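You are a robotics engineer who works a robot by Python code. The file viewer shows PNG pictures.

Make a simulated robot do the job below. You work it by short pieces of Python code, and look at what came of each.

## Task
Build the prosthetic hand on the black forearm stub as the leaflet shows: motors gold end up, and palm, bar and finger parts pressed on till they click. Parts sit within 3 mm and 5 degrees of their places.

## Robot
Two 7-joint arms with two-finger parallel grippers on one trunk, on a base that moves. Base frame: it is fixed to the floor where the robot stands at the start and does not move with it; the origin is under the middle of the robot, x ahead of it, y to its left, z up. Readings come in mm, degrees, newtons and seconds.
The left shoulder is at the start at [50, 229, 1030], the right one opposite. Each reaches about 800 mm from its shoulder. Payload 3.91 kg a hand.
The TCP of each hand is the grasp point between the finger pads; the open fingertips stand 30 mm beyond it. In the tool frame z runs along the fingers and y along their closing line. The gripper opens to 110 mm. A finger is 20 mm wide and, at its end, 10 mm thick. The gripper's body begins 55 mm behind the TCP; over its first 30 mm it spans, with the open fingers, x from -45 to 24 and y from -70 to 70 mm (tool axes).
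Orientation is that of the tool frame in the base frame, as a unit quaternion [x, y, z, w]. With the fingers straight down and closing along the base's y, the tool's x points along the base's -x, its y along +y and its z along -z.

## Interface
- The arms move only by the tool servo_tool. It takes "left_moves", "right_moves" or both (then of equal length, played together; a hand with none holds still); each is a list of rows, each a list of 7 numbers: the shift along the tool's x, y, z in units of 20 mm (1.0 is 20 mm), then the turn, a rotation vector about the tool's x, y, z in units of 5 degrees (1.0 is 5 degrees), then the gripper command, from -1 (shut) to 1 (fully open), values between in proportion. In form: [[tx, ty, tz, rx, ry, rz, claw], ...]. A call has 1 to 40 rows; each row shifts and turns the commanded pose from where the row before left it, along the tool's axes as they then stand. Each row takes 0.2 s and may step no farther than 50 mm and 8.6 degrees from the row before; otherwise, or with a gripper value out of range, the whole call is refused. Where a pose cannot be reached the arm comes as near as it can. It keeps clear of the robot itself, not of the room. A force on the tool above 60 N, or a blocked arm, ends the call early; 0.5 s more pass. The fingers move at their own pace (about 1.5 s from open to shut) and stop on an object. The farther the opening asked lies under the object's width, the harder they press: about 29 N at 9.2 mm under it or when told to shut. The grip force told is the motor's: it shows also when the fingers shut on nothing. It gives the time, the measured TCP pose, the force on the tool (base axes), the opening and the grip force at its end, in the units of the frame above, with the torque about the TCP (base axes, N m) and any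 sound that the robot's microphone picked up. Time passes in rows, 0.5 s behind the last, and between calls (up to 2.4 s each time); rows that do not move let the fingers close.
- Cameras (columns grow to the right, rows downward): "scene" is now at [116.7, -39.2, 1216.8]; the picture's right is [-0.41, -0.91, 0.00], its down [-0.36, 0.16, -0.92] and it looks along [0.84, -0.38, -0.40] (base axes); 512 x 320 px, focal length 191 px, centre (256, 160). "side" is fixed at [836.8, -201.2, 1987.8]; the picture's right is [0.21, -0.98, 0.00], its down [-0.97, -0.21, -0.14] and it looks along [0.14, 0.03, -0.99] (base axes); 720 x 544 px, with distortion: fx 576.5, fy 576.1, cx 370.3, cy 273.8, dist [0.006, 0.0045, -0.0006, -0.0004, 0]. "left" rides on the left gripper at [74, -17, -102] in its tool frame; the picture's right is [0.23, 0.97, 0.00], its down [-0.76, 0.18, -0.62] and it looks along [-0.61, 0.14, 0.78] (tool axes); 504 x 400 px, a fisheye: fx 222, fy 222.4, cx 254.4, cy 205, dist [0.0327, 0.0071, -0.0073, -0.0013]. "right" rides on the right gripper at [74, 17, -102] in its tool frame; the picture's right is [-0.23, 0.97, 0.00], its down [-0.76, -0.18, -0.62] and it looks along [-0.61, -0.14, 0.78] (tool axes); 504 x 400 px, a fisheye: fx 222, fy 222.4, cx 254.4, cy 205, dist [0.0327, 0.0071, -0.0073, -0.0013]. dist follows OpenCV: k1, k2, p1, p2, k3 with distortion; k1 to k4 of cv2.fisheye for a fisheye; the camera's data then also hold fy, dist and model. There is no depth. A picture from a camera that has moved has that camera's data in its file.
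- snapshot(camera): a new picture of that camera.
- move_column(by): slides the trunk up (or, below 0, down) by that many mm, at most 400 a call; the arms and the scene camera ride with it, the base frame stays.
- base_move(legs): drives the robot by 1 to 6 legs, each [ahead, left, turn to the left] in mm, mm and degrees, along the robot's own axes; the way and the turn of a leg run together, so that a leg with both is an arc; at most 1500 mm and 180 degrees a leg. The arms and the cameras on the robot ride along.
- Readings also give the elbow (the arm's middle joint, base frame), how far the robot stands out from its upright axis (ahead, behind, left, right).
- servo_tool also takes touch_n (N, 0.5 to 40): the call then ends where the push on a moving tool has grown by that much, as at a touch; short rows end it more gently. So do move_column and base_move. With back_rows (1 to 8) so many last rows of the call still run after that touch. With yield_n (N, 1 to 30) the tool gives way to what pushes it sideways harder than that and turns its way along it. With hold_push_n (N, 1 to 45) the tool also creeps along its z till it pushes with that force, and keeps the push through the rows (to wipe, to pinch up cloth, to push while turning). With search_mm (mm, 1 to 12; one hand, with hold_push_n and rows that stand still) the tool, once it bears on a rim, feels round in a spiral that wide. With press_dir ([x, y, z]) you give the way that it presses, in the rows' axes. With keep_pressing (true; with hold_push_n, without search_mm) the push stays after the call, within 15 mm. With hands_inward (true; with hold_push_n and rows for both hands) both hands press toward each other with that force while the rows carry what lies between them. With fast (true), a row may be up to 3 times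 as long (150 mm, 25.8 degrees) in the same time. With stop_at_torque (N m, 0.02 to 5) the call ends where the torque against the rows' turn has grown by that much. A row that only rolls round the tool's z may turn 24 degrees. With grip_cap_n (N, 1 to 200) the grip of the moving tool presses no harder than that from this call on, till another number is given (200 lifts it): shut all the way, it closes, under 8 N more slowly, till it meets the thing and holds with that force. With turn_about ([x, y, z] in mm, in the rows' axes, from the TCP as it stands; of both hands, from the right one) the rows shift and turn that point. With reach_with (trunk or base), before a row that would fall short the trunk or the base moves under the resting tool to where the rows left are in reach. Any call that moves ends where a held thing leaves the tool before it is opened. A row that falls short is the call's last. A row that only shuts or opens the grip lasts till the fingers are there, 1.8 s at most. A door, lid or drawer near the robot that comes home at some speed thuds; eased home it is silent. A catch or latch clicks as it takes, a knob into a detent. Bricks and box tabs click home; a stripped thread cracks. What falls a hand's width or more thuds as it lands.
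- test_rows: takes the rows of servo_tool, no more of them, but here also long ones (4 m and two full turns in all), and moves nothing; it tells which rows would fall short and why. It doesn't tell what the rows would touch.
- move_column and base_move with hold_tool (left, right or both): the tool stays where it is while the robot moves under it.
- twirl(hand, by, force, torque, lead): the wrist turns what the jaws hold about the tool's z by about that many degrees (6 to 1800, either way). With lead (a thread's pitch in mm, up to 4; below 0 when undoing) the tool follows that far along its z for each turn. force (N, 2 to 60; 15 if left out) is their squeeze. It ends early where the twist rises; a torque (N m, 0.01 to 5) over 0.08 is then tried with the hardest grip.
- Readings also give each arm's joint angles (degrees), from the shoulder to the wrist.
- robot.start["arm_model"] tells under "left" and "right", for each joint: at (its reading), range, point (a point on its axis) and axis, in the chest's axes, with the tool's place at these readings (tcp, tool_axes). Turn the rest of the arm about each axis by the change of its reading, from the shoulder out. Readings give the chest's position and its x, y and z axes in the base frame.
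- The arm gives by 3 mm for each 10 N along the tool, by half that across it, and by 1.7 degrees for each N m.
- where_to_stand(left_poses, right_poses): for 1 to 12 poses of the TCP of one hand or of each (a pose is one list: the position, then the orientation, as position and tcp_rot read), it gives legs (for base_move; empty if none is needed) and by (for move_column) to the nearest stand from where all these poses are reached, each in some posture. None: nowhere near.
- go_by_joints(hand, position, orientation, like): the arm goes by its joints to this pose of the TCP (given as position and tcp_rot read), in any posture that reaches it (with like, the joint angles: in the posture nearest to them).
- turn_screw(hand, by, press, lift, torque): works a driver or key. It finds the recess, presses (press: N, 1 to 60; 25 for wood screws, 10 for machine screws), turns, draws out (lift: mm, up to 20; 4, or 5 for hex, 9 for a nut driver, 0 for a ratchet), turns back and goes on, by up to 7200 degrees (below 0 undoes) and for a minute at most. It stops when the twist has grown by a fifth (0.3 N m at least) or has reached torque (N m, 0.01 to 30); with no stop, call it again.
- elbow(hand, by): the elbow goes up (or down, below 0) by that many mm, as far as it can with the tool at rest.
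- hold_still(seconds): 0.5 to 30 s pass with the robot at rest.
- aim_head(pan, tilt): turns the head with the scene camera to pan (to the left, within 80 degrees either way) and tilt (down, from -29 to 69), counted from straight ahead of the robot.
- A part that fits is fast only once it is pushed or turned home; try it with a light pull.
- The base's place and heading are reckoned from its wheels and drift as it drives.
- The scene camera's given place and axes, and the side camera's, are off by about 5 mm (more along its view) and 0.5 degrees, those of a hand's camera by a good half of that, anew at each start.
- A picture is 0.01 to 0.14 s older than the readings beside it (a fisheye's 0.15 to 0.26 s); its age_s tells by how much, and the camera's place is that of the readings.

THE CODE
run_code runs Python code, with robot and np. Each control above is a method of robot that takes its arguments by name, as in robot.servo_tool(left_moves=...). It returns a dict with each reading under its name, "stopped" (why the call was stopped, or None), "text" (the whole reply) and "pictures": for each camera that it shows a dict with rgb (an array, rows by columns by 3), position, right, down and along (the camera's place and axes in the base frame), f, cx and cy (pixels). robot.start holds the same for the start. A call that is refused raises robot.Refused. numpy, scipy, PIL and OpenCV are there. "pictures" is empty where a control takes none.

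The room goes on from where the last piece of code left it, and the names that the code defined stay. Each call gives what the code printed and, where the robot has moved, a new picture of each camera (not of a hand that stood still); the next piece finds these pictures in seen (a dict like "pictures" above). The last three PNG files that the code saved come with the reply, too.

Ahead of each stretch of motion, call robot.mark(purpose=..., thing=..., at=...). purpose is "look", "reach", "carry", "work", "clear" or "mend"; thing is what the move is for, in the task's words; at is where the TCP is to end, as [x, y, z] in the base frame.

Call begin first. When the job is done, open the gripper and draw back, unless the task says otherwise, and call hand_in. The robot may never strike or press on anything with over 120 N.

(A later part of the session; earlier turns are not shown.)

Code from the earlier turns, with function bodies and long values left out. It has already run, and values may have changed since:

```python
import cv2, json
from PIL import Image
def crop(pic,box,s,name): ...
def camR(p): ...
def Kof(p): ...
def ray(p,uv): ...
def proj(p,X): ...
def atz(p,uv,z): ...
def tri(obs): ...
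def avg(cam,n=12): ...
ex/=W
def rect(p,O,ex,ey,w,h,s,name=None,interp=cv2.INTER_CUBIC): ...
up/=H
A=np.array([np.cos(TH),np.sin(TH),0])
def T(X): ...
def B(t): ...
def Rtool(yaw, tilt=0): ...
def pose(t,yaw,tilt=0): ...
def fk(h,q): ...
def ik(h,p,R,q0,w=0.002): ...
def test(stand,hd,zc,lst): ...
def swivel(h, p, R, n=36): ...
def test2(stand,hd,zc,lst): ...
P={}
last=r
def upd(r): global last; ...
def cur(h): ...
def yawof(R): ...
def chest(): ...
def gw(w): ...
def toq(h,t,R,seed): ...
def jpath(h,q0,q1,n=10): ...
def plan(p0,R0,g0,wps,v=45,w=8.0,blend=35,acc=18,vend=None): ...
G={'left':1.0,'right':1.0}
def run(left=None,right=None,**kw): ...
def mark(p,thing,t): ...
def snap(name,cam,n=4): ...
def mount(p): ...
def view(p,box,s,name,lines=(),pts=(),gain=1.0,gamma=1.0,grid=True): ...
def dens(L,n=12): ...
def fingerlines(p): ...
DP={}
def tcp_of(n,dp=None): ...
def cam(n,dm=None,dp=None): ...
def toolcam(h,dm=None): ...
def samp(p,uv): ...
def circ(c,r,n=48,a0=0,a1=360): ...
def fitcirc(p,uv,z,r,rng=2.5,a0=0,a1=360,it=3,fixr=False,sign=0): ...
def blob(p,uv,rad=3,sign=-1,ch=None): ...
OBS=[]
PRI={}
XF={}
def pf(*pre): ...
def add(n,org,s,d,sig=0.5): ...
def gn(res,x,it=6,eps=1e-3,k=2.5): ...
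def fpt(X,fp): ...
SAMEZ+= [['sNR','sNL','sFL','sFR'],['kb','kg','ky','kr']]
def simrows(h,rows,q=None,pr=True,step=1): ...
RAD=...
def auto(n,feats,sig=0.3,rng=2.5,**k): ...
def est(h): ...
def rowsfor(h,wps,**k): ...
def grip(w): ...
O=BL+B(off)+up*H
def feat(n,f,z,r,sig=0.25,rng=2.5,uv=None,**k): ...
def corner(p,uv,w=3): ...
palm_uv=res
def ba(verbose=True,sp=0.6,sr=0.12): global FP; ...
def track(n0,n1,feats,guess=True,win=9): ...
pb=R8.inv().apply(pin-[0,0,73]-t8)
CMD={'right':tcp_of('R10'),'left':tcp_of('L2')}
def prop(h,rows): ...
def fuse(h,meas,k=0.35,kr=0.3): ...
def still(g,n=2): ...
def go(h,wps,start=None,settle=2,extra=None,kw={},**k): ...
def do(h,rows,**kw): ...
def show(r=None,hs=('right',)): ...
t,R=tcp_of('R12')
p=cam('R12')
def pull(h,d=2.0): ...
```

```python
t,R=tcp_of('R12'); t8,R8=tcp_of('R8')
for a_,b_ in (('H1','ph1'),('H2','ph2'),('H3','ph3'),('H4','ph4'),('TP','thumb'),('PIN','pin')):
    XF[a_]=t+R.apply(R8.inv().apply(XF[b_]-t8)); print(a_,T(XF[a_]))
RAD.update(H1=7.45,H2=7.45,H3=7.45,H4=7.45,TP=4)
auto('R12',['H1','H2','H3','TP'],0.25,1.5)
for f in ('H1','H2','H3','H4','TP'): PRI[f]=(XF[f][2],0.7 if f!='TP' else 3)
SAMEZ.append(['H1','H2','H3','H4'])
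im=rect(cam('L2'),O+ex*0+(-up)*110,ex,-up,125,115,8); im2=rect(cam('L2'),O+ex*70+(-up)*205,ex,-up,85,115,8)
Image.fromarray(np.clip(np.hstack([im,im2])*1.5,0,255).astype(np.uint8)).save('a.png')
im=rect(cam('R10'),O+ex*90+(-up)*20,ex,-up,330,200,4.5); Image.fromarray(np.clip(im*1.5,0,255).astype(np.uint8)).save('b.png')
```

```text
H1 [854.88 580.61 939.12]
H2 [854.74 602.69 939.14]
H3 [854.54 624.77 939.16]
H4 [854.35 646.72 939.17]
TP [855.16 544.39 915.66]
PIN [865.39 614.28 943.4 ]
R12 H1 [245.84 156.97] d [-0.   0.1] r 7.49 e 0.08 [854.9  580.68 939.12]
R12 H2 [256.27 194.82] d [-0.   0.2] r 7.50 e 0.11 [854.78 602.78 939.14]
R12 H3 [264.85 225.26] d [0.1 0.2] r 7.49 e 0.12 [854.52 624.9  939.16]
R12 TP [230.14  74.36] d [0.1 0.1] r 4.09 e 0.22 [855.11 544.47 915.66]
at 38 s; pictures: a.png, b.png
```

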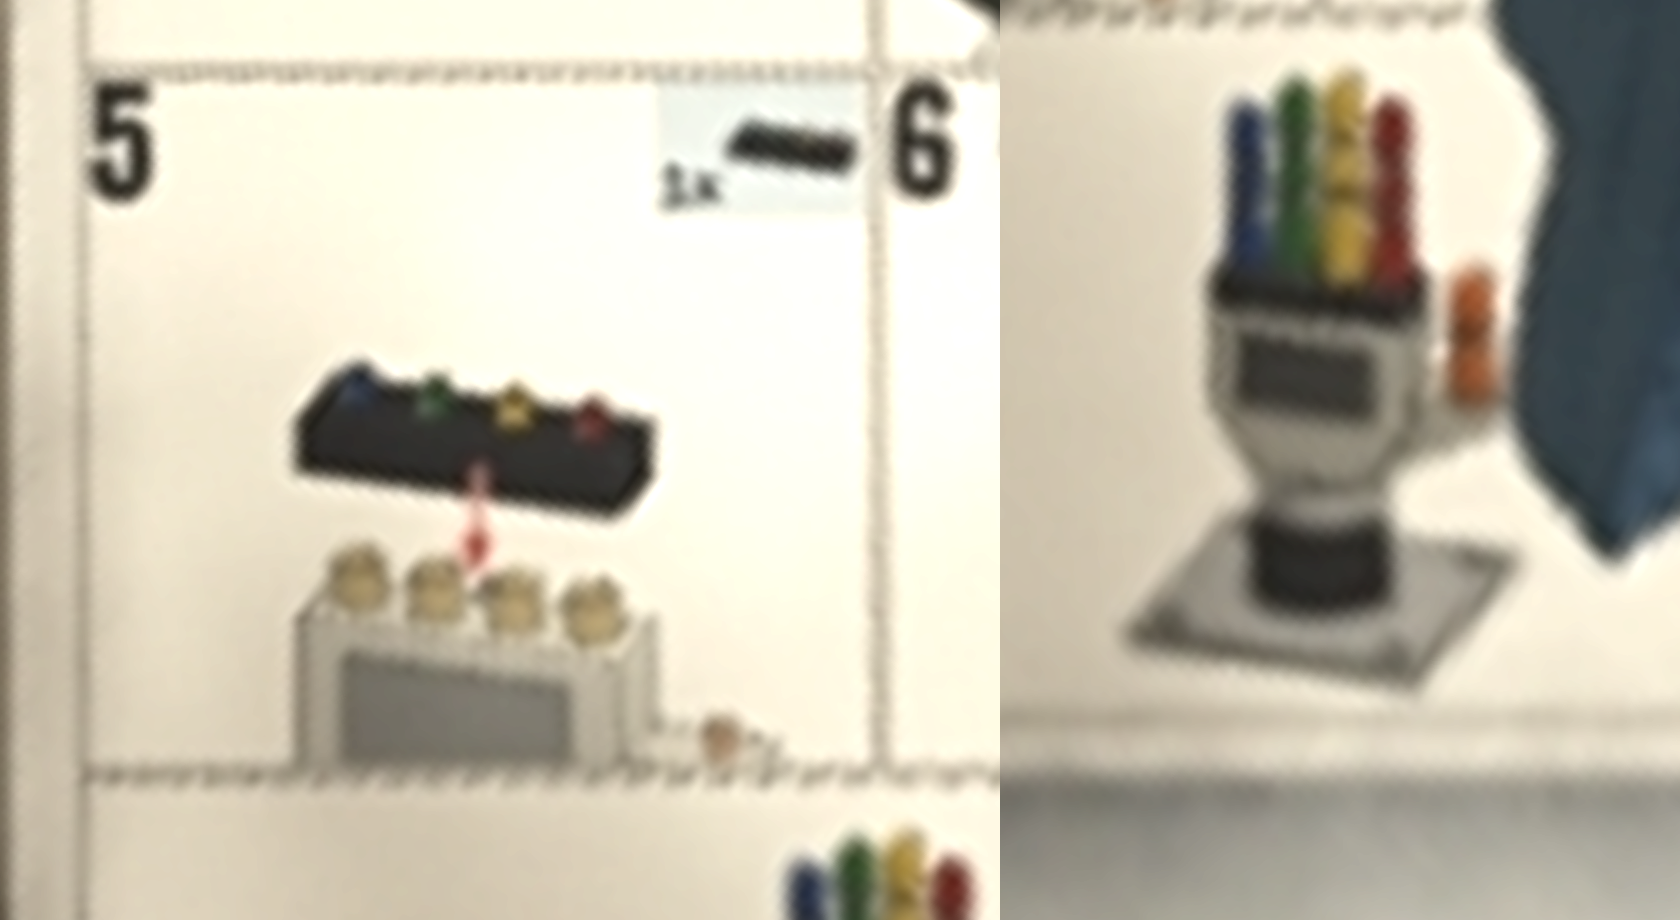

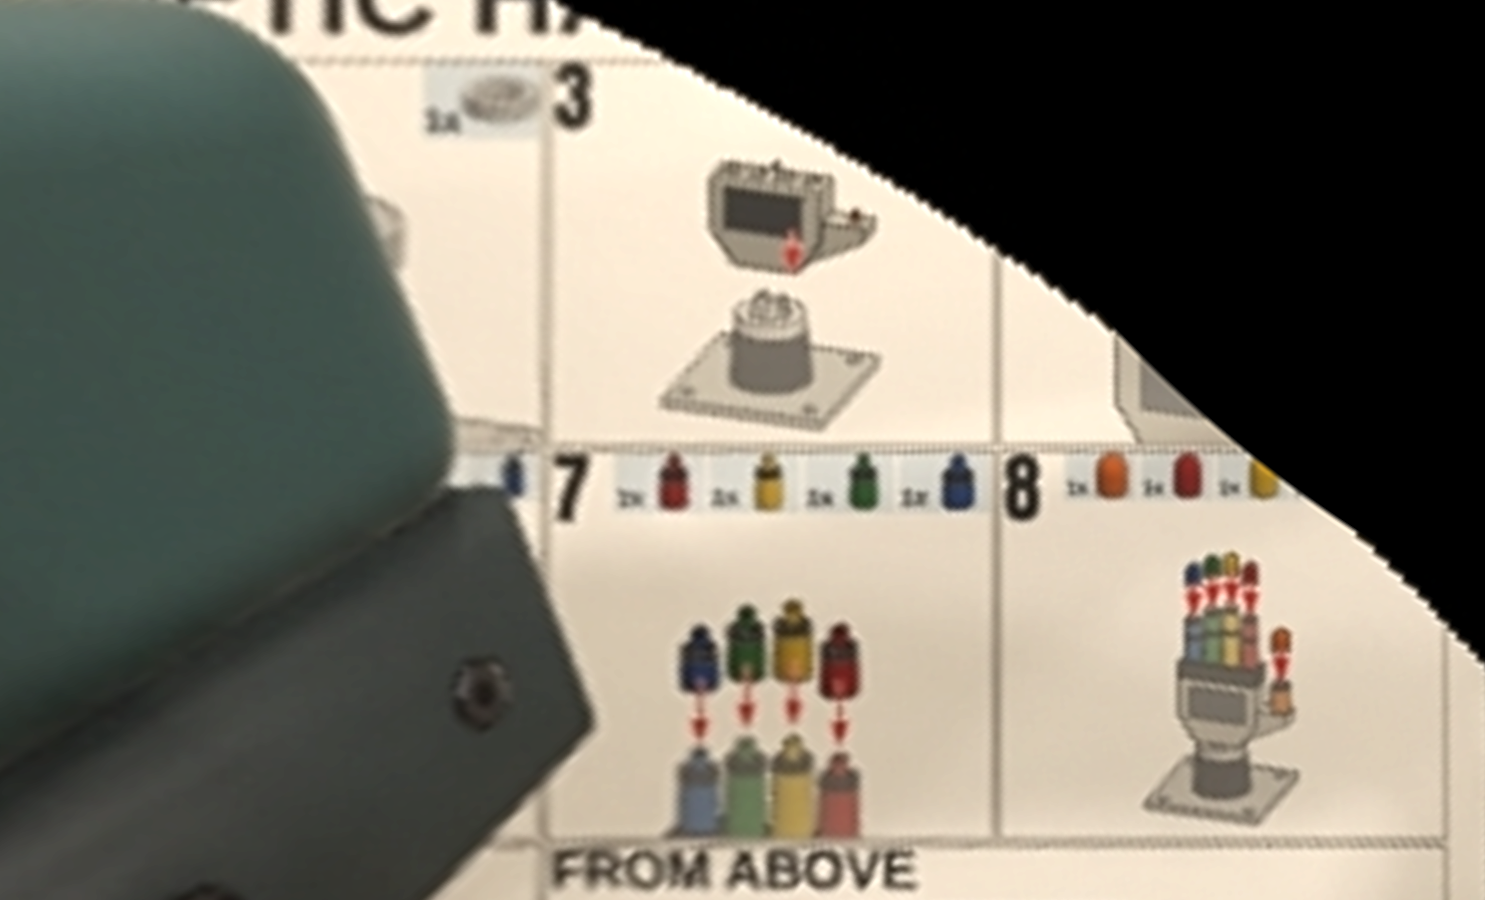

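```python
pf('m')
mark('clear','palm',[855,613,990])
do('right',[[0,0,0.1,0,0,0,G['right']]][:0]+grip(42))
m=T(XF['mNL'])
mark('reach','motor',[m[0],m[1],878])
go('right',[([855,613,995],Rtool(270),42),([m[0],m[1],945],Rtool(270),34),([m[0],m[1],903],None,None)],blend=28)
snap('R13','right'); snap('L9','left'); fuse('right',tcp_of('R13'))
p=cam('R13'); view(p,(130,40,350,240),6,'a.png',pts=list(XF.values()))
view(cam('L9'),(110,145,190,225),12,'b.png',gamma=0.7)
```

```text
mFL [1004.5   129.43  857.35] +- [0.58 0.64 1.35]
mFR [1004.45   79.3   857.37] +- [0.67 0.8  1.35]
mNL [944.63 130.08 857.36] +- [0.68 0.56 1.35]
mNR [944.81  79.25 857.37] +- [0.82 0.7  1.35]
right T [856.45 613.53 931.  ] yaw 270.38 z [-0.05 -0.36] F [0.62 0.33 0.4 ] M [-0.01 -0.03 -0.05] w 41.7 g 0.0 elb [ 878.  318. 1155.]
  t 38.2 []
right T [944.55 129.35 904.5 ] yaw 270.03 z [-0.16 -0.31] F [-0.07 -0.42  0.3 ] M [ 0.01 -0.    0.  ] w 34.2 g 0.1 elb [ 731.  -40. 1215.]
  t 42.1 []
  meas-cmd [0.77 0.23 1.26] [-0.23  0.21  0.05]
at 42 s; pictures: scene, right, side, a.png, b.png
```

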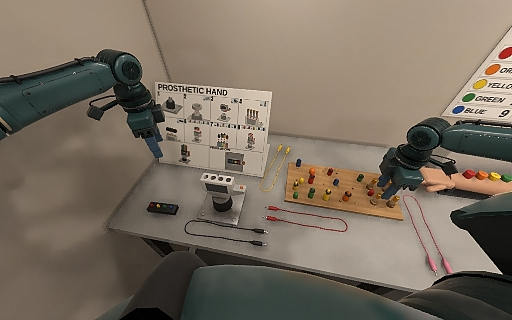

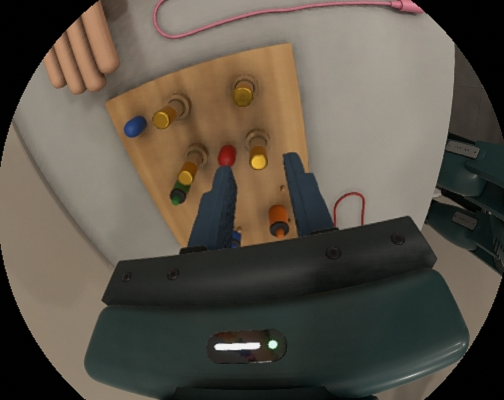

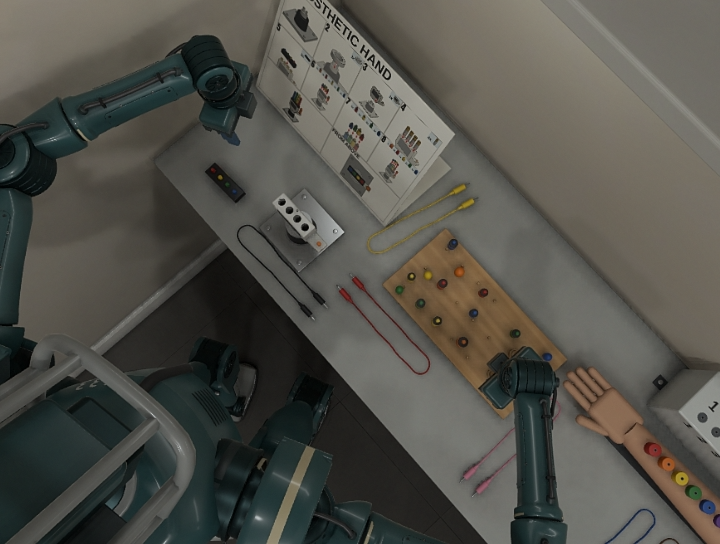

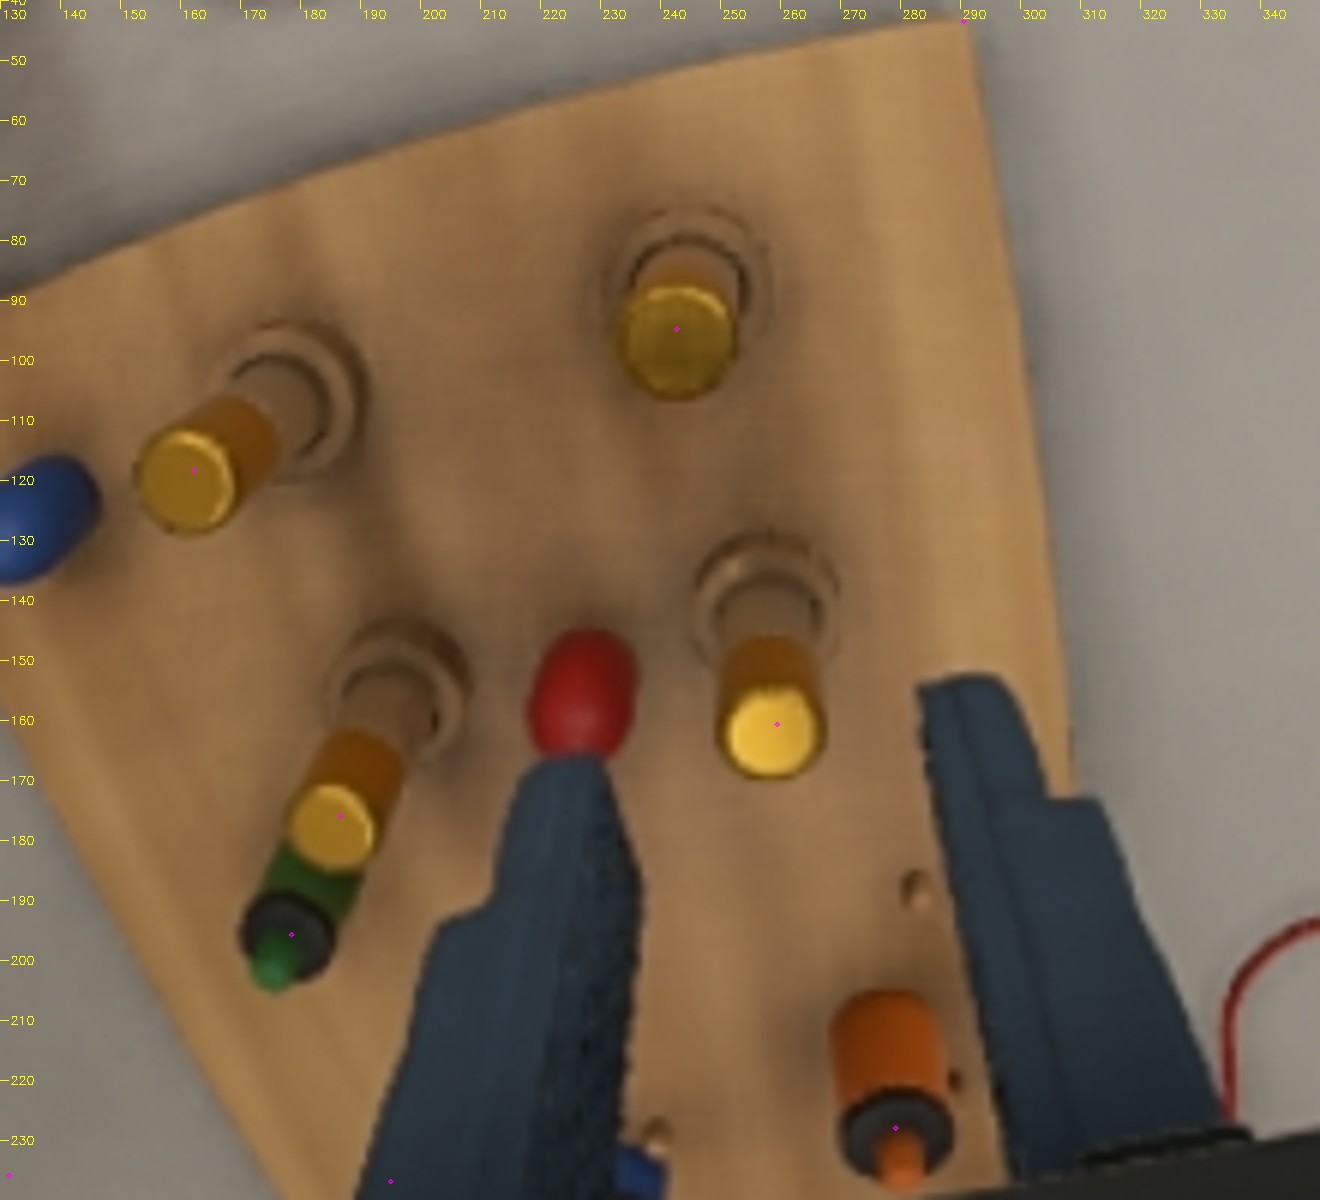

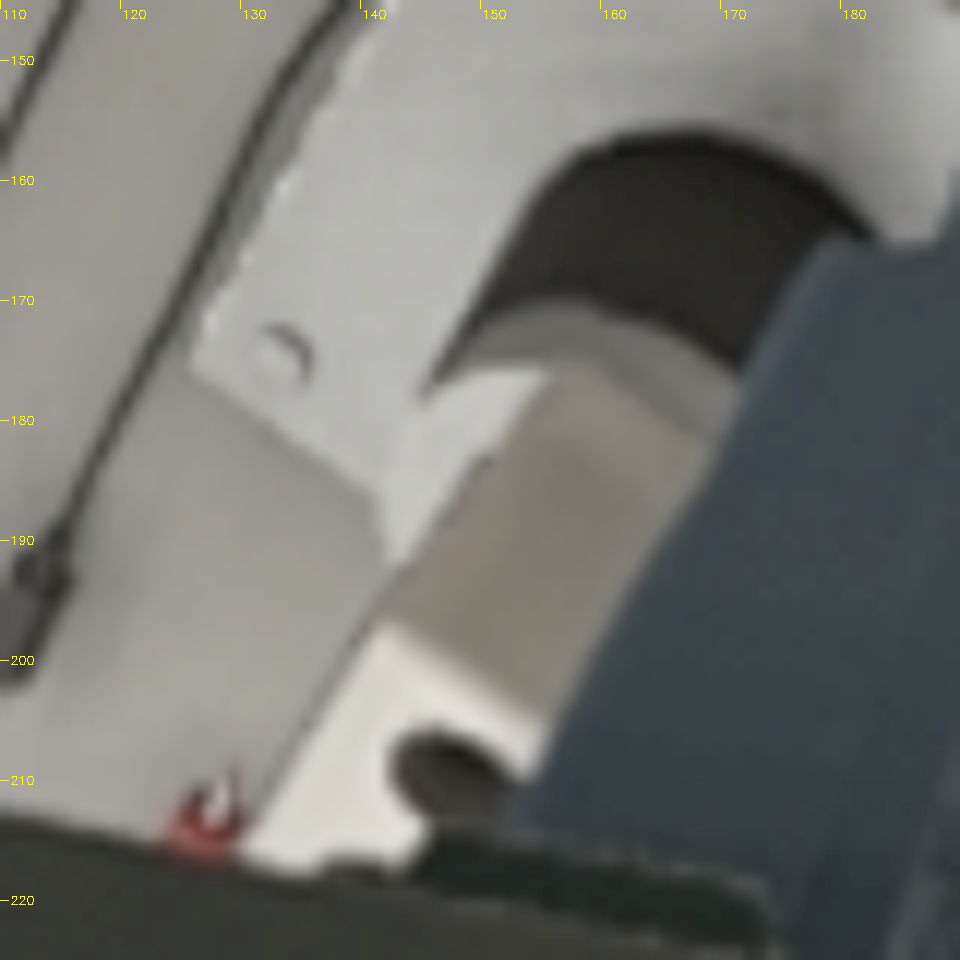

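```python
add('R13',(130,40),6,dict(mNL=(772,734),mNR=(677,344),mFR=(184,484),mFL=(332,828),g2=(288,938),o1=(896,1135),bNR=(969,20)),0.3)
add('R13',(0,0),1,dict(bFR=corner(P['R13'],proj(cam('R13'),XF['bFR'])[0])),0.4)
ba(verbose=['R13','R12']); pf('m','g2','o1','bN','H')
def gripmask(p,S_=1):
    # pixels hidden by the gripper (fingers + body)
    t,R=p['tcp']; w=p['w']/2+0.6; m=np.zeros((400*S_,504*S_),np.uint8)
    for s in (1,-1):
        for (z0,z1,th) in ((-55,30.5,10.5),(-55,3,18)):
            c=np.array([[x,s*y,z] for x in(-10.3,10.3) for y in (w,w+th) for z in np.linspace(z0,z1,8)])
            cv2.fillConvexPoly(m,cv2.convexHull((proj(p,t+R.apply(c))*S_).astype(np.int32)),1)
    return m
BODY=np.zeros((400,504),np.uint8)
def bodymask(h):
    m=np.zeros((400,504),np.uint8)
    pts=[(0,400),(80,350),(100,300),(116,258),(260,241),(412,213),(440,258),(504,340),(504,400)] if h=='right' else [(0,400),(0,340),(70,258),(102,209),(250,236),(408,256),(424,300),(445,350),(504,400)]
    cv2.fillPoly(m,[np.array(pts)],1); return m
def revpts(c,ax,prof,n=72):
    ax=np.array(ax,float); ax/=np.linalg.norm(ax); e1=np.cross(ax,A); e1/=np.linalg.norm(e1); e2=np.cross(ax,e1)
    a=np.linspace(0,2*np.pi,n,endpoint=False); ring=np.cos(a)[:,None]*e1+np.sin(a)[:,None]*e2
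    return np.array([c+ax*h+r*ring for h,r in prof])
def densprof(prof,st=1.5):
    out=[prof[0]]
    for (h0,r0),(h1,r1) in zip(prof[:-1],prof[1:]):
        k=max(1,int(np.ceil(np.hypot(h1-h0,r1-r0)/st))); out+=[(h0+(h1-h0)*i/k,r0+(r1-r0)*i/k) for i in range(1,k+1)]
    return out
def silh(p,c,ax,prof):
    X=revpts(c,ax,densprof(prof)); U=proj(p,X.reshape(-1,3)).reshape(*X.shape[:2],2); K=10
    o=U.reshape(-1,2).min(0)-2; sz=((U.reshape(-1,2).max(0)+2-o)*K).astype(int); m=np.zeros(sz[::-1],np.uint8)
    for i in range(len(U)-1): cv2.fillConvexPoly(m,cv2.convexHull((((np.vstack([U[i],U[i+1]])-o)*K-0.5)*16).round().astype(np.int32)),1,8,4)
    C=max(cv2.findContours(m,0,cv2.CHAIN_APPROX_NONE)[0],key=len)[:,0].astype(float); C=(C+0.5)/K+o
    from scipy.ndimage import gaussian_filter1d
    tg=gaussian_filter1d(C,6,axis=0,mode='wrap',order=1); N=np.c_[tg[:,1],-tg[:,0]]; N/=np.linalg.norm(N,axis=1)[:,None]
    if ((C-C.mean(0))*N).sum()<0: N=-N
    C,N=C[::8],N[::8]; Uf=U.reshape(-1,2); j=np.argmin(((C[:,None]-Uf[None])**2).sum(2),1)
    return C,N,j
def edgesearch(p,C,N,rng):
    s=np.arange(-rng,rng+.01,0.1); I=np.sqrt(np.maximum(samp(p,C[:,None]+s[None,:,None]*N[:,None]),0)+4); g=np.linalg.norm(np.gradient(I,axis=1),axis=2)
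    g=g*(1-0.3*(s/rng)**2); j=g.argmax(1); gm=g.max(1); ok=(j>0)&(j<len(s)-1)
    return s[j],np.minimum(gm/0.12,1)*ok
def fitrev(ps,model,x0,sig,rng=(3,2,1.5),hide=None,dbg=None):
    """ps: pictures; model(x)->(c,ax,prof) ; gaussian prior sig"""
    if isinstance(ps,dict): ps=[ps]
    x=np.array(x0,float); x0=x.copy(); sig=np.array(sig,float)
    for rg in rng:
        Js=[];rs=[];ws=[];keep=[]
        for p in ps:
            mod=(lambda x:model(x,p)) 
            c,ax,prof=mod(x); C,N,j=silh(p,c,ax,prof); nd=len(densprof(prof))
            ks=[max(1,int(np.ceil(np.hypot(h1-h0,r1-r0)/1.5))) for (h0,r0),(h1,r1) in zip(prof[:-1],prof[1:])]
            def U(x):
                c,ax,prof=mod(x); dp=[prof[0]]
                for k,(h0,r0),(h1,r1) in zip(ks,prof[:-1],prof[1:]): dp+=[(h0+(h1-h0)*i/k,r0+(r1-r0)*i/k) for i in range(1,k+1)]
                return proj(p,revpts(c,ax,dp).reshape(-1,3)[j])
            U0=U(x); J=np.stack([((U(x+1e-2*e)-U0)*N).sum(1)/1e-2 for e in np.eye(len(x))],1)
            d,w=edgesearch(p,C,N,rg)
            m=bodymask(p['cam'])|(gripmask(p) if hide is None else hide(p)); m=cv2.dilate(m,np.ones((3,3),np.uint8))|cv2.dilate((p['rgb'].max(2)<6).astype(np.uint8),np.ones((7,7),np.uint8))*0
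            ci=np.clip(C.astype(int),0,[503,399]); w=w*(m[ci[:,1],ci[:,0]]==0)*(np.hypot(C[:,0]-254.4,C[:,1]-205)<252)*(C[:,1]>2)
            Js.append(J);rs.append(d);ws.append(w);keep.append((C,N,d,w))
        J=np.vstack(Js);d=np.concatenate(rs);w=np.concatenate(ws); dx=np.zeros(len(x))
        for k in range(8):
            e=d-J@dx; ww=w/(1+(e/(0.4 if k>1 else 1.5))**2)/0.8**2
            Hh=(J*ww[:,None]).T@J+np.diag(1/sig**2); dx=np.linalg.solve(Hh,(J*ww[:,None]).T@d+(x0-x)/sig**2)
        x=x+dx
    e=d-J@dx; q=float(np.median(np.abs(e[w>0.3]))) if (w>0.3).any() else 9
    if dbg is not None:
        for p,(C,N,d,w) in zip(ps,keep):
            C2=silh(p,*model(x,p))[0]; cx,cy=(C2.min(0)+C2.max(0))/2; hw=max(22,int((C2.max(0)-C2.min(0)).max()/2+6)); x0_,y0_=int(cx-hw),int(cy-hw); s=400/(2*hw)
            im=np.array(Image.fromarray(p['rgb']).crop((x0_,y0_,x0_+2*hw,y0_+2*hw)).resize((400,400),Image.BICUBIC)); im=(255*(im/255.)**0.75).astype(np.uint8)
            cv2.polylines(im,[((C2-[x0_,y0_])*s*16).astype(np.int32)],True,(0,255,255),1,cv2.LINE_AA,4)
            for u,ww_ in zip(C+N*d[:,None],w):
                if ww_>0.3: cv2.circle(im,tuple(map(int,(u-[x0_,y0_])*s)),1,(255,0,255),-1)
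            dbg.append(im)
    return x,np.sqrt(np.diag(np.linalg.inv(Hh))),q,int((w>0.3).sum())
def sheet(ims,name,nc=4):
    ims=list(ims)+[np.zeros_like(ims[0])]*((-len(ims))%nc) if len(ims)>nc else ims
    Image.fromarray(np.vstack([np.hstack(ims[i:i+nc]) for i in range(0,len(ims),nc)])).save(name)
UP=np.array([0,0,1.]); ZB=811.0
def mprof(L,r): return [(0,r),(L-0.8,r),(L,r-0.8)]
dbg=[]
for f in ('mNL','mNR','mFL','mFR'):
    m=T(XF[f]); mod=lambda x,p:(B([x[0],x[1],x[2]-18]),UP,mprof(18,x[3]))
    print(f,m,fitrev([cam('R2'),cam('R13')],mod,[m[0],m[1],m[2],6.8],[2,2,2,.5],dbg=dbg))
sheet(dbg,'a.png')
```

```text
mount R [ 1.24 -4.13 -1.05  0.1  -0.05 -0.28] L [ 0.28  2.46 -0.25  0.16 -0.04  0.25] FP [-0.49  1.15  0.3 ]
R12 9 rms 0.08 dp [ 0.24  0.08 -0.48] [ 0.02 -0.02 -0.06] []
R13 8 rms 0.30 dp [-0.46 -0.24 -0.27] [-0.06 -0.07  0.04] []
H1 [854.88 580.79 939.14] +- [0.53 0.48 0.42]
H2 [854.75 602.83 939.14] +- [0.61 0.57 0.42]
H3 [854.48 624.87 939.14] +- [0.7  0.7  0.42]
H4 [854.35 646.72 939.17] +- None
bNL [901.21 414.45 810.59] +- [0.89 0.83 0.93]
bNR [899.78  51.3  810.6 ] +- [0.6  0.52 0.92]
g2 [1033.    160.11  834.66] +- [0.46 0.39 0.93]
mFL [1004.87  130.05  858.51] +- [0.47 0.41 0.89]
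mFR [1004.94   80.17  858.54] +- [0.49 0.46 0.9 ]
mNL [944.97 130.5  858.44] +- [0.46 0.4  0.9 ]
mNR [944.87  80.35 858.53] +- [0.5  0.43 0.9 ]
o1 [941.72 219.12 841.79] +- [0.5  0.4  0.94]
mNL [944.97 130.5  858.44] (array([944.81, 130.57, 858.44,   6.16]), array([0.11, 0.13, 0.27, 0.08]), 0.29232635966760395, 76)
mNR [944.87  80.35 858.53] (array([944.48,  79.44, 858.56,   6.83]), array([0.1 , 0.15, 0.35, 0.08]), 0.3649382835588042, 79)
mFL [1004.87  130.05  858.51] (array([1005.22,  130.39,  859.69,    6.18]), array([0.13, 0.13, 0.25, 0.09]), 0.2708845191758541, 74)
mFR [1004.94   80.17  858.54] (array([1004.94,   79.91,  860.23,    6.54]), array([0.14, 0.1 , 0.3 , 0.07]), 0.18198845638705313, 79)
at 42 s; pictures: a.png
```

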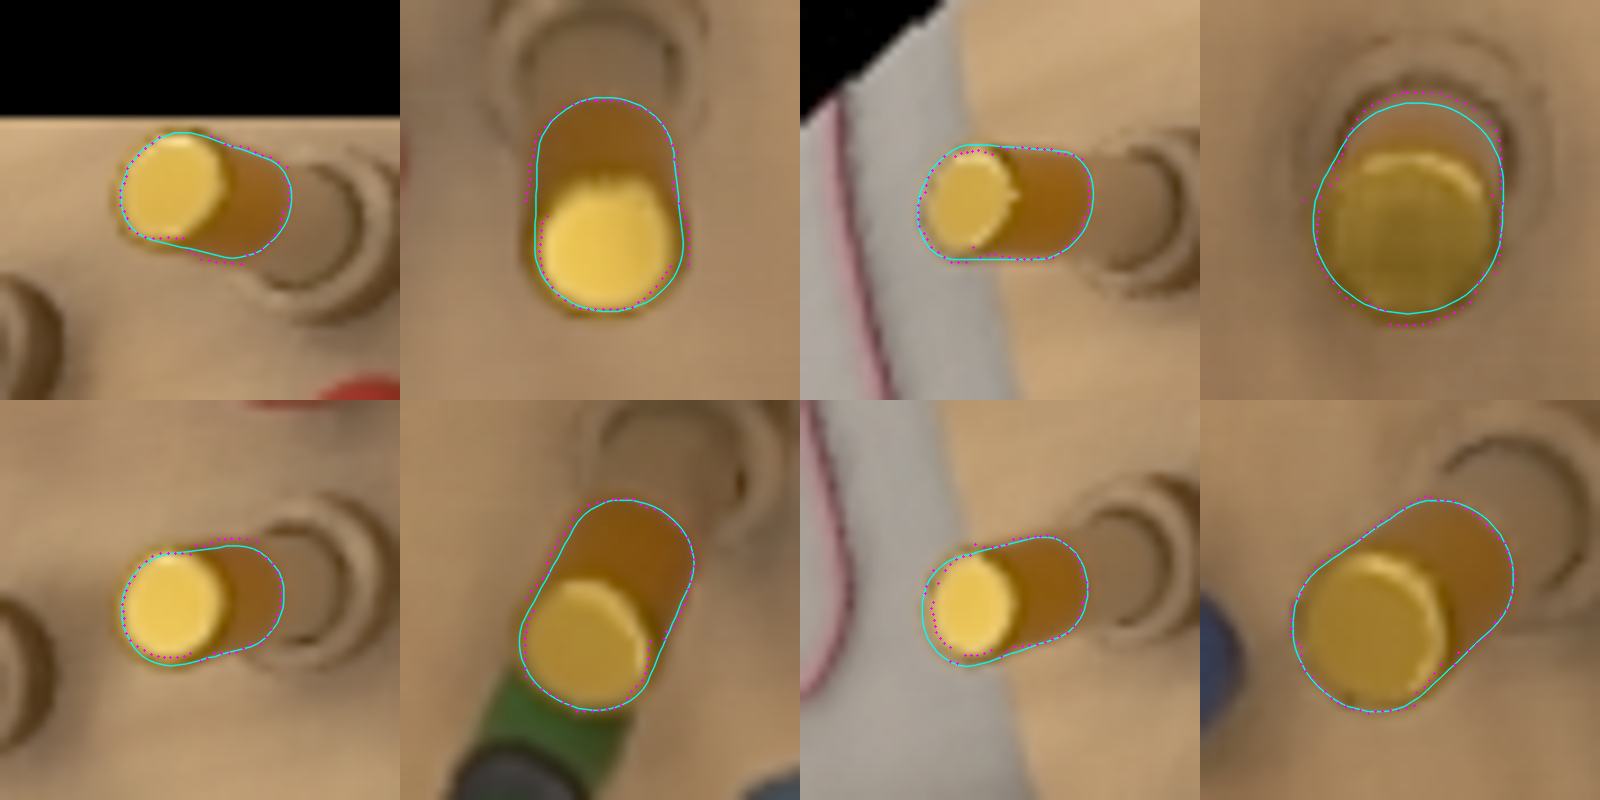

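```python
def pickmotor(f,n,off=0.0):
    m=T(XF[f]); t=[m[0],m[1]+off,878.4]
    mark('reach','motor',t)
    go('right',[([t[0],t[1],893],Rtool(270),28),(t,None,22)],start=tcp_of(n),settle=0,extra=grip(0),v=14,acc=9,blend=6)
def carrymotor(f,hole,off=0.0):
    m=T(XF[f]); h=T(XF[hole])
    mark('carry','motor',[h[0],h[1]+off,970])
    go('right',[([m[0],m[1]+off,950],Rtool(270),None),([h[0]+10,480,1030],None,None),([h[0],h[1]+off,1030],None,None),([h[0],h[1]+off,1014],None,None)],blend=30)
pickmotor('mNL','R13')
snap('R14','right'); fuse('right',tcp_of('R14'))
if 10<last['right_width']<16:
    carrymotor('mNL','H4'); snap('R15','right'); fuse('right',tcp_of('R15'))
    a=view(cam('R14'),(200,90,320,240),6,None,pts=list(XF.values())); b=view(cam('R15'),(200,90,320,240),6,None,pts=[XF[k] for k in('H1','H2','H3','H4','TP')]); Image.fromarray(np.hstack([a,b])).save('a.png')
```

```text
right T [944.76 129.75 877.3 ] yaw 270.03 z [-0.15 -0.05] F [-0.11 -0.7  -0.5 ] M [ 0.    0.   -0.03] w 12.5 g 28.7 elb [ 738.  -35. 1212.]
  t 43.9 []
  meas-cmd [-0.25 -0.36 -0.73] [-0.19  0.3   0.16]
right T [ 856.02  647.1  1014.2 ] yaw 270.03 z [-0.1   0.05] F [0.24 0.18 0.5 ] M [-0.01  0.02  0.  ] w 12.5 g 29.3 elb [ 874.  346. 1196.]
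  t 47.8 []
  meas-cmd [ 1.65  0.7  -0.04] [0.12 0.07 0.08]
at 48 s; pictures: scene, right, side, a.png
```

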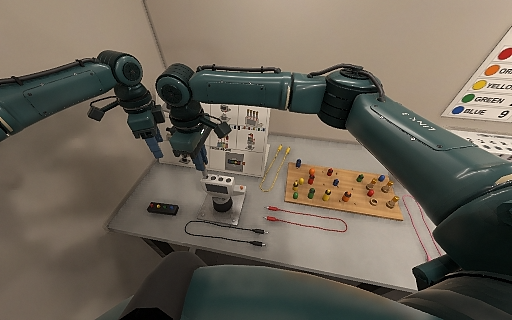

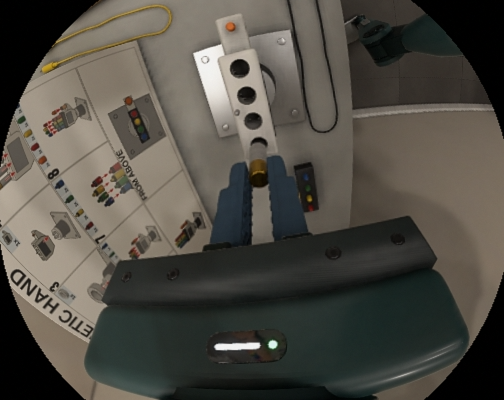

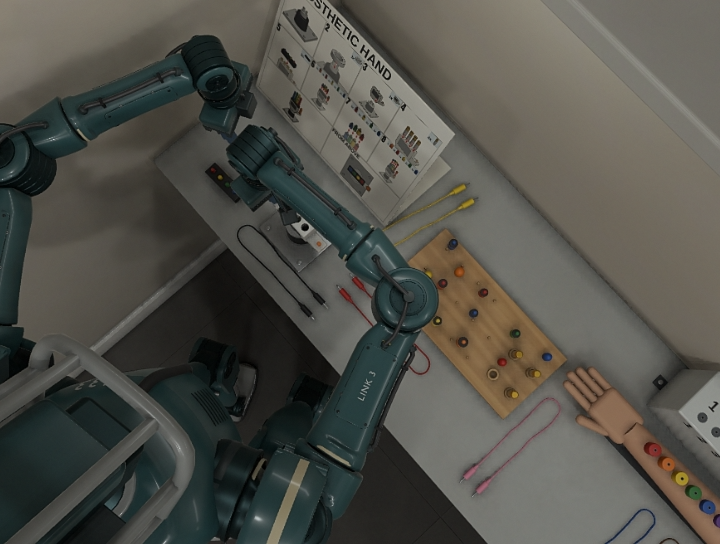

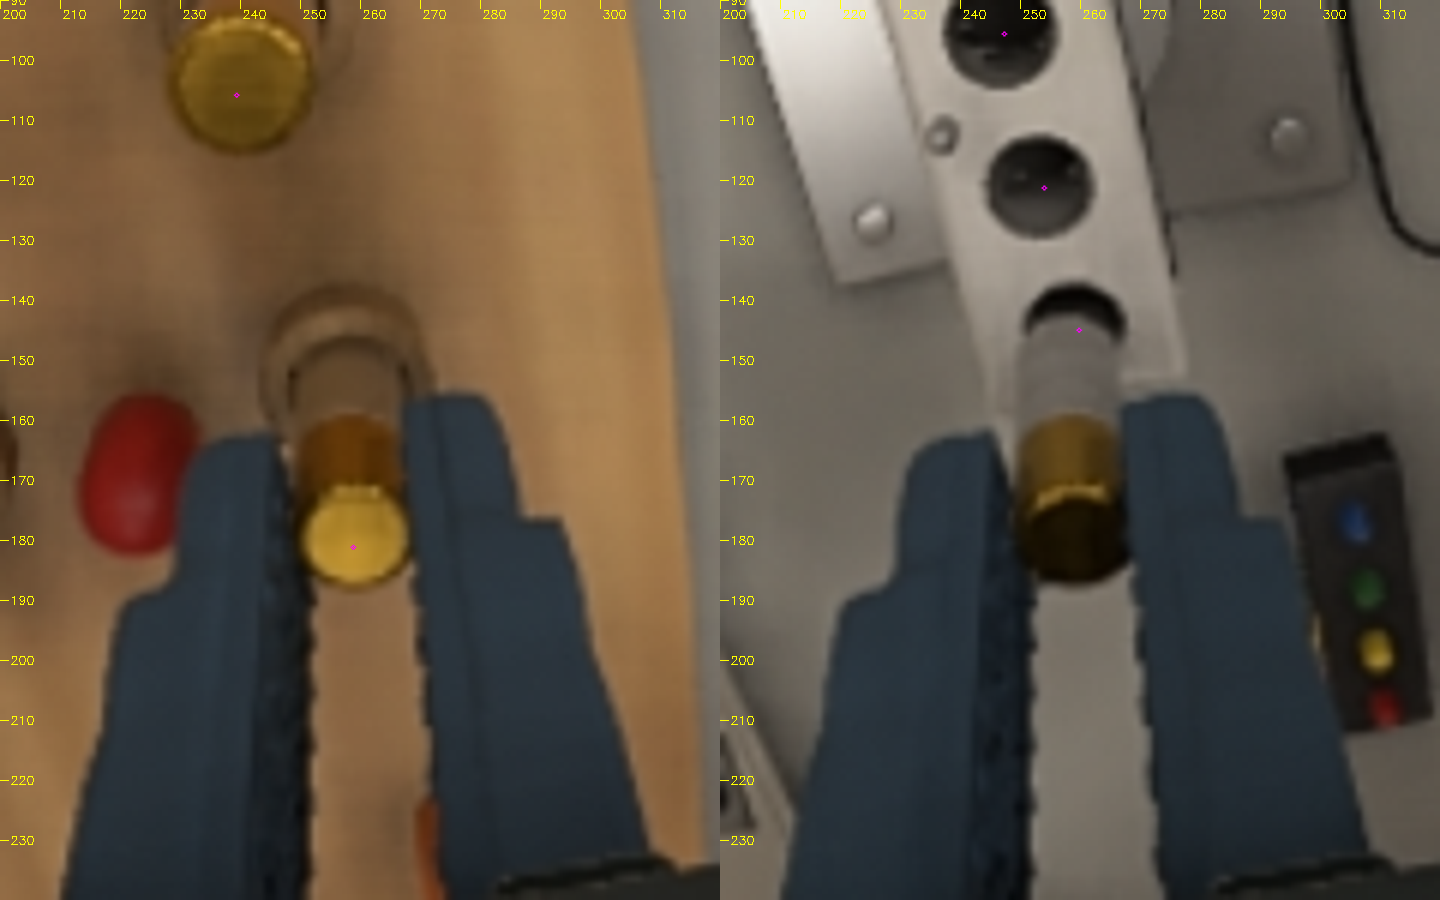

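```python
def reg(n,sp=0.9,sr=0.12):
    ob=[o for o in OBS if o[0]==n]; X=np.array([XF[o[1]] for o in ob]); U=np.array([o[2] for o in ob]); S_=np.array([o[3] for o in ob])[:,None]
    f=lambda d:np.r_[((proj(cam(n,None,d),X)-U)/S_).ravel(),d/np.array([sp]*3+[sr]*3)]
    d,sd=gn(f,np.zeros(6),it=5,k=2); DP[n]=d; e=proj(cam(n),X)-U; t,R=tcp_of(n)
    print('  reg',n,'dp',T(d[:3]),T(d[3:]),'res',{o[1]:round(float(np.hypot(*x)),1) for o,x in zip(ob,e)},'tcp',T(t),'z',T(R.as_matrix()[:,2])[:2]*57.3,'yaw %.2f'%yawof(R))
    return t,R
RAD.update(sFR=4.6,sNR=4.6,sFL=4.6,sNL=4.6)
def autoq(n,feats,sig=0.3,rng=2.5,emax=0.25,**k):
    p=cam(n); ok=[]
    for f in feats:
        uv0=proj(p,XF[f])[0]
        if uv0[1]<6 or np.hypot(*(uv0-[254,205]))>245: continue
        uv,c,r,e=fitcirc(p,uv0,XF[f][2],RAD[f],rng=rng,**k)
        if e<emax and abs(r-RAD[f])<0.6: add(n,(0,0),1,{f:uv},sig); ok.append((f,(uv-uv0).round(1).tolist(),round(r,1)))
        else: print('   reject',f,(uv-uv0).round(1),round(r,2),round(e,2))
    print('  ',n,ok)
autoq('R15',['H1','H2','H3','TP'],0.2); autoq('R15',['H4'],0.3,a0=200,a1=340,fixr=True); autoq('R15',['sFR','sNR','sFL','sNL'],0.5,emax=0.35)
add('R14',(200,90),6,dict(mNR=(241,86),mNL=(356,538)),0.3)
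view(cam('R14'),(80,30,320,210),5,'a.png',pts=list(XF.values()))
ba(verbose=['R12','R14','R15']); pf('H','TP','m')
t,R=tcp_of('R14'); print('in hand',R.inv().apply(XF['mNL']-t),T(t))
t,R=tcp_of('R15'); print('tcp',T(t),T(R.as_matrix()[:,2])*57.3)
dbg=[]
def handmodel(prof,ztop):
    def mod(x,p):
        t,R=p['tcp']; ax=R.apply([x[2]/57.3,x[3]/57.3,-1]); L=prof[-1][0]
        return t+R.apply([x[0],x[1],ztop+x[4]])-ax*L,ax,prof
    return mod
print(fitrev(cam('R15'),handmodel(mprof(48,6.5),19.0),[1,0,0,0,0],[1,1,1,.5,.3],dbg=dbg)); sheet(dbg,'b.png')
```

```text
R15 [('H1', [-0.6, 0.2], np.float64(7.4)), ('H2', [-0.6, 0.3], np.float64(7.4)), ('H3', [-0.7, 0.1], np.float64(7.4)), ('TP', [-0.6, 0.6], np.float64(4.1))]
   R15 [('H4', [-0.7, 0.4], 7.5)]
   reject sFR [-0.5  0.2] 5.37 0.08
   reject sFL [-0.2  0.4] 3.43 0.12
   R15 [('sNR', [-1.0, 0.2], np.float64(4.9)), ('sNL', [0.2, 0.3], np.float64(4.2))]
mount R [ 1.17 -4.16 -0.97  0.09 -0.05 -0.27] L [ 0.23  2.47 -0.16  0.15 -0.04  0.26] FP [-0.49  1.12  0.3 ]
R12 9 rms 0.08 dp [ 0.34  0.1  -0.53] [ 0.02 -0.01 -0.07] []
R14 2 rms 0.05 dp [0.37 0.38 0.33] [ 0.   -0.    0.01] []
R15 7 rms 0.20 dp [-0.34 -0.1   0.03] [-0.02  0.03 -0.02] []
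H1 [854.95 580.77 939.19] +- [0.41 0.38 0.36]
H2 [854.86 602.82 939.17] +- [0.43 0.4  0.36]
H3 [854.62 624.73 939.19] +- [0.46 0.44 0.35]
H4 [854.62 646.87 939.18] +- [0.55 0.54 0.36]
TP [855.32 544.78 914.49] +- [0.41 0.4  1.52]
mFL [1004.83  129.93  858.16] +- [0.43 0.37 0.77]
mFR [1004.88   80.    858.18] +- [0.45 0.42 0.77]
mNL [944.87 130.36 858.07] +- [0.41 0.36 0.76]
mNR [944.73  80.21 858.18] +- [0.43 0.38 0.78]
in hand [ 0.37  0.13 19.38] [945.08 130.71 877.45]
tcp [ 855.66  647.32 1013.99] [ -0.1   0.1 -57.3]
(array([ 0.81, -0.16, -0.01,  0.25, -0.03]), array([0.28, 0.23, 0.37, 0.36, 0.29]), 0.23944999630142022, 73)
at 48 s; pictures: a.png, b.png
```

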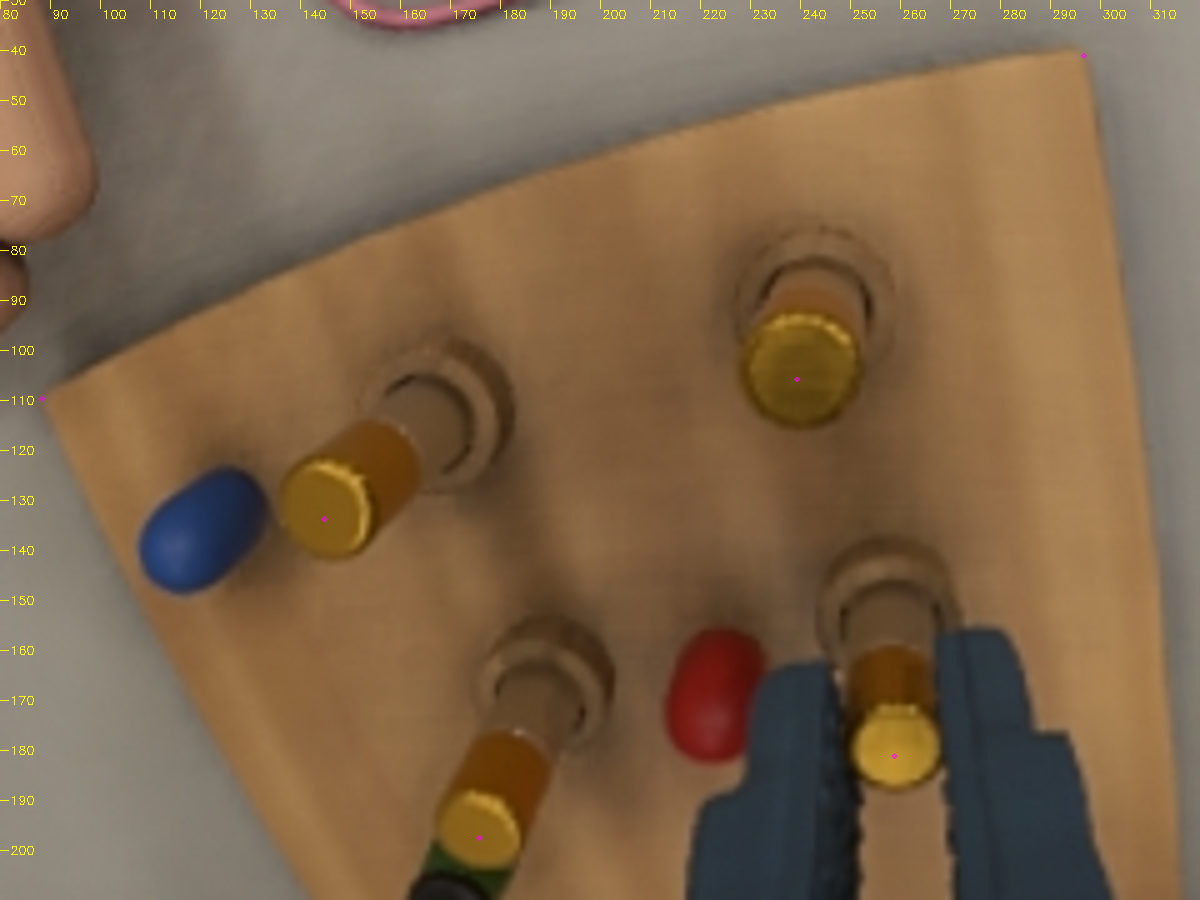

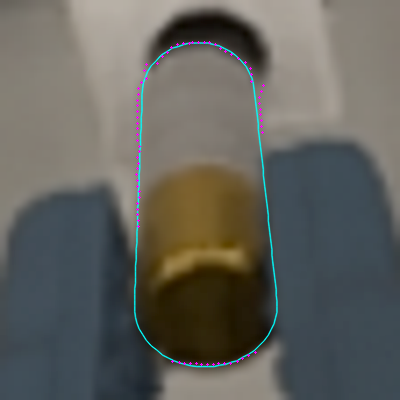

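```python
def insmotor(n,hole,inh):
    t,R=tcp_of(n); h=T(XF[hole]); d=T(Rtool(270).apply([inh[0],inh[1],0])); tg=h[:2]-d[:2]; print('target',tg,'now',T(t))
    mark('carry','motor',[*tg,970.2])
    return go('right',[([*tg,1009],Rtool(270),None),([*tg,970.0],None,None)],start=(t,R),settle=0,v=5,acc=4,blend=2,kw=dict(touch_n=4))
r=insmotor('R15','H4',(0.65,-0.15))
snap('R16','right')
view(cam('R16'),(200,90,320,240),6,'a.png',pts=[XF[k] for k in('H1','H2','H3','H4','TP')])
```

```text
target [854.47 647.52] now [ 855.66  647.32 1013.99]
right T [854.16 648.47 969.4 ] yaw 270.03 z [0.05 0.1 ] F [1.99 0.33 1.1 ] M [ 0.01 -0.1  -0.04] w 12.5 g 29.0 elb [ 867.  346. 1174.]
  t 50.3 []
at 50 s; pictures: scene, right, side, a.png
```

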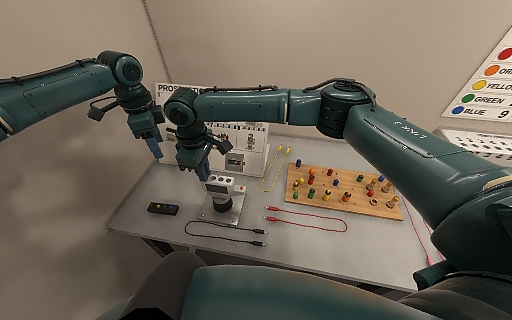

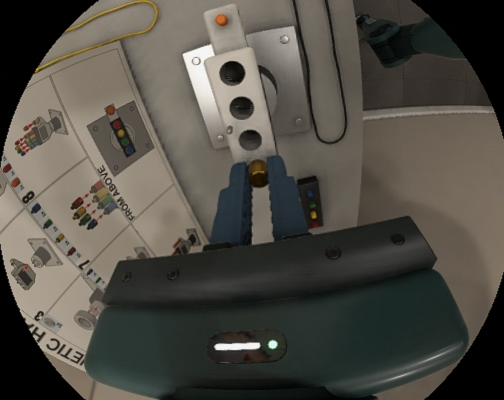

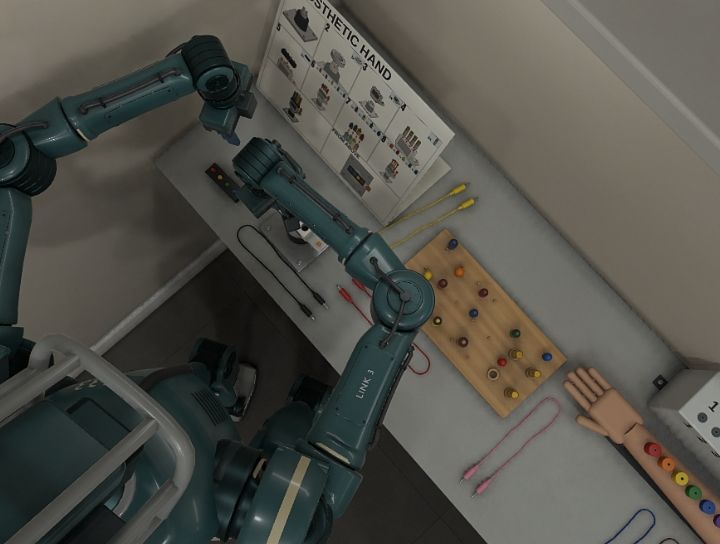

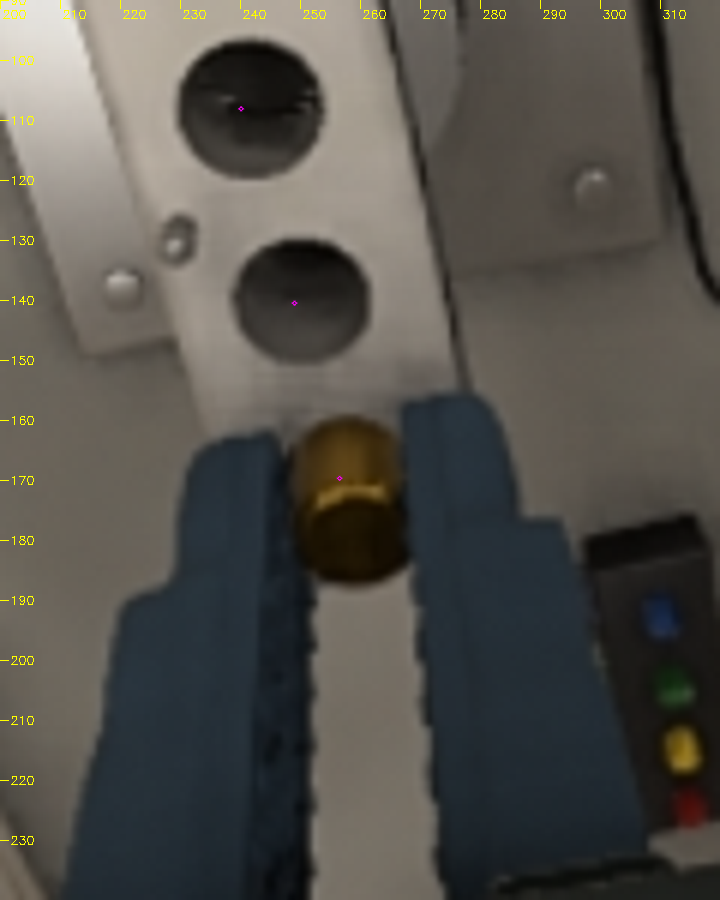

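```python
def tomotor(f,off,n0,n1):
    p=T(CMD['right'][0]); mark('clear','motor',[p[0],p[1],1000])
    do('right',grip(26)); snap(n0,'right')
    m=T(XF[f]); mark('reach','motor',[m[0],m[1]+off,878])
    go('right',[([p[0],p[1],1005],Rtool(270),28),([p[0]+10,500,1000],None,None),([m[0],m[1]+off,935],Rtool(270),32),([m[0],m[1]+off,900],None,None)],blend=25)
    snap(n1,'right')
tomotor('mNR',3,'R17','R18'); fuse('right',tcp_of('R18'))
a=view(cam('R17'),(200,90,320,240),6,None,pts=[XF[k] for k in('H1','H2','H3','H4','TP')])
b=view(cam('R18'),(170,90,320,240),6,None,pts=list(XF.values())); Image.fromarray(np.hstack([a,b])).save('a.png')
```

```text
right T [853.8  648.45 969.1 ] yaw 270.03 z [0.05 0.1 ] F [-0.23 -0.54  1.  ] M [0.02 0.04 0.01] w 25.4 g 0.1 elb [ 867.  346. 1174.]
  t 50.9 []
right T [943.74  82.52 899.8 ] yaw 270.13 z [0.21 0.15] F [-0.1  0.3  0.3] M [0.01 0.01 0.06] w 31.5 g 0.0 elb [ 706.  -51. 1221.]
  t 55.0 []
  meas-cmd [-0.22  0.73  0.18] [ 0.16 -0.22  0.17]
at 55 s; pictures: scene, right, side, a.png
```

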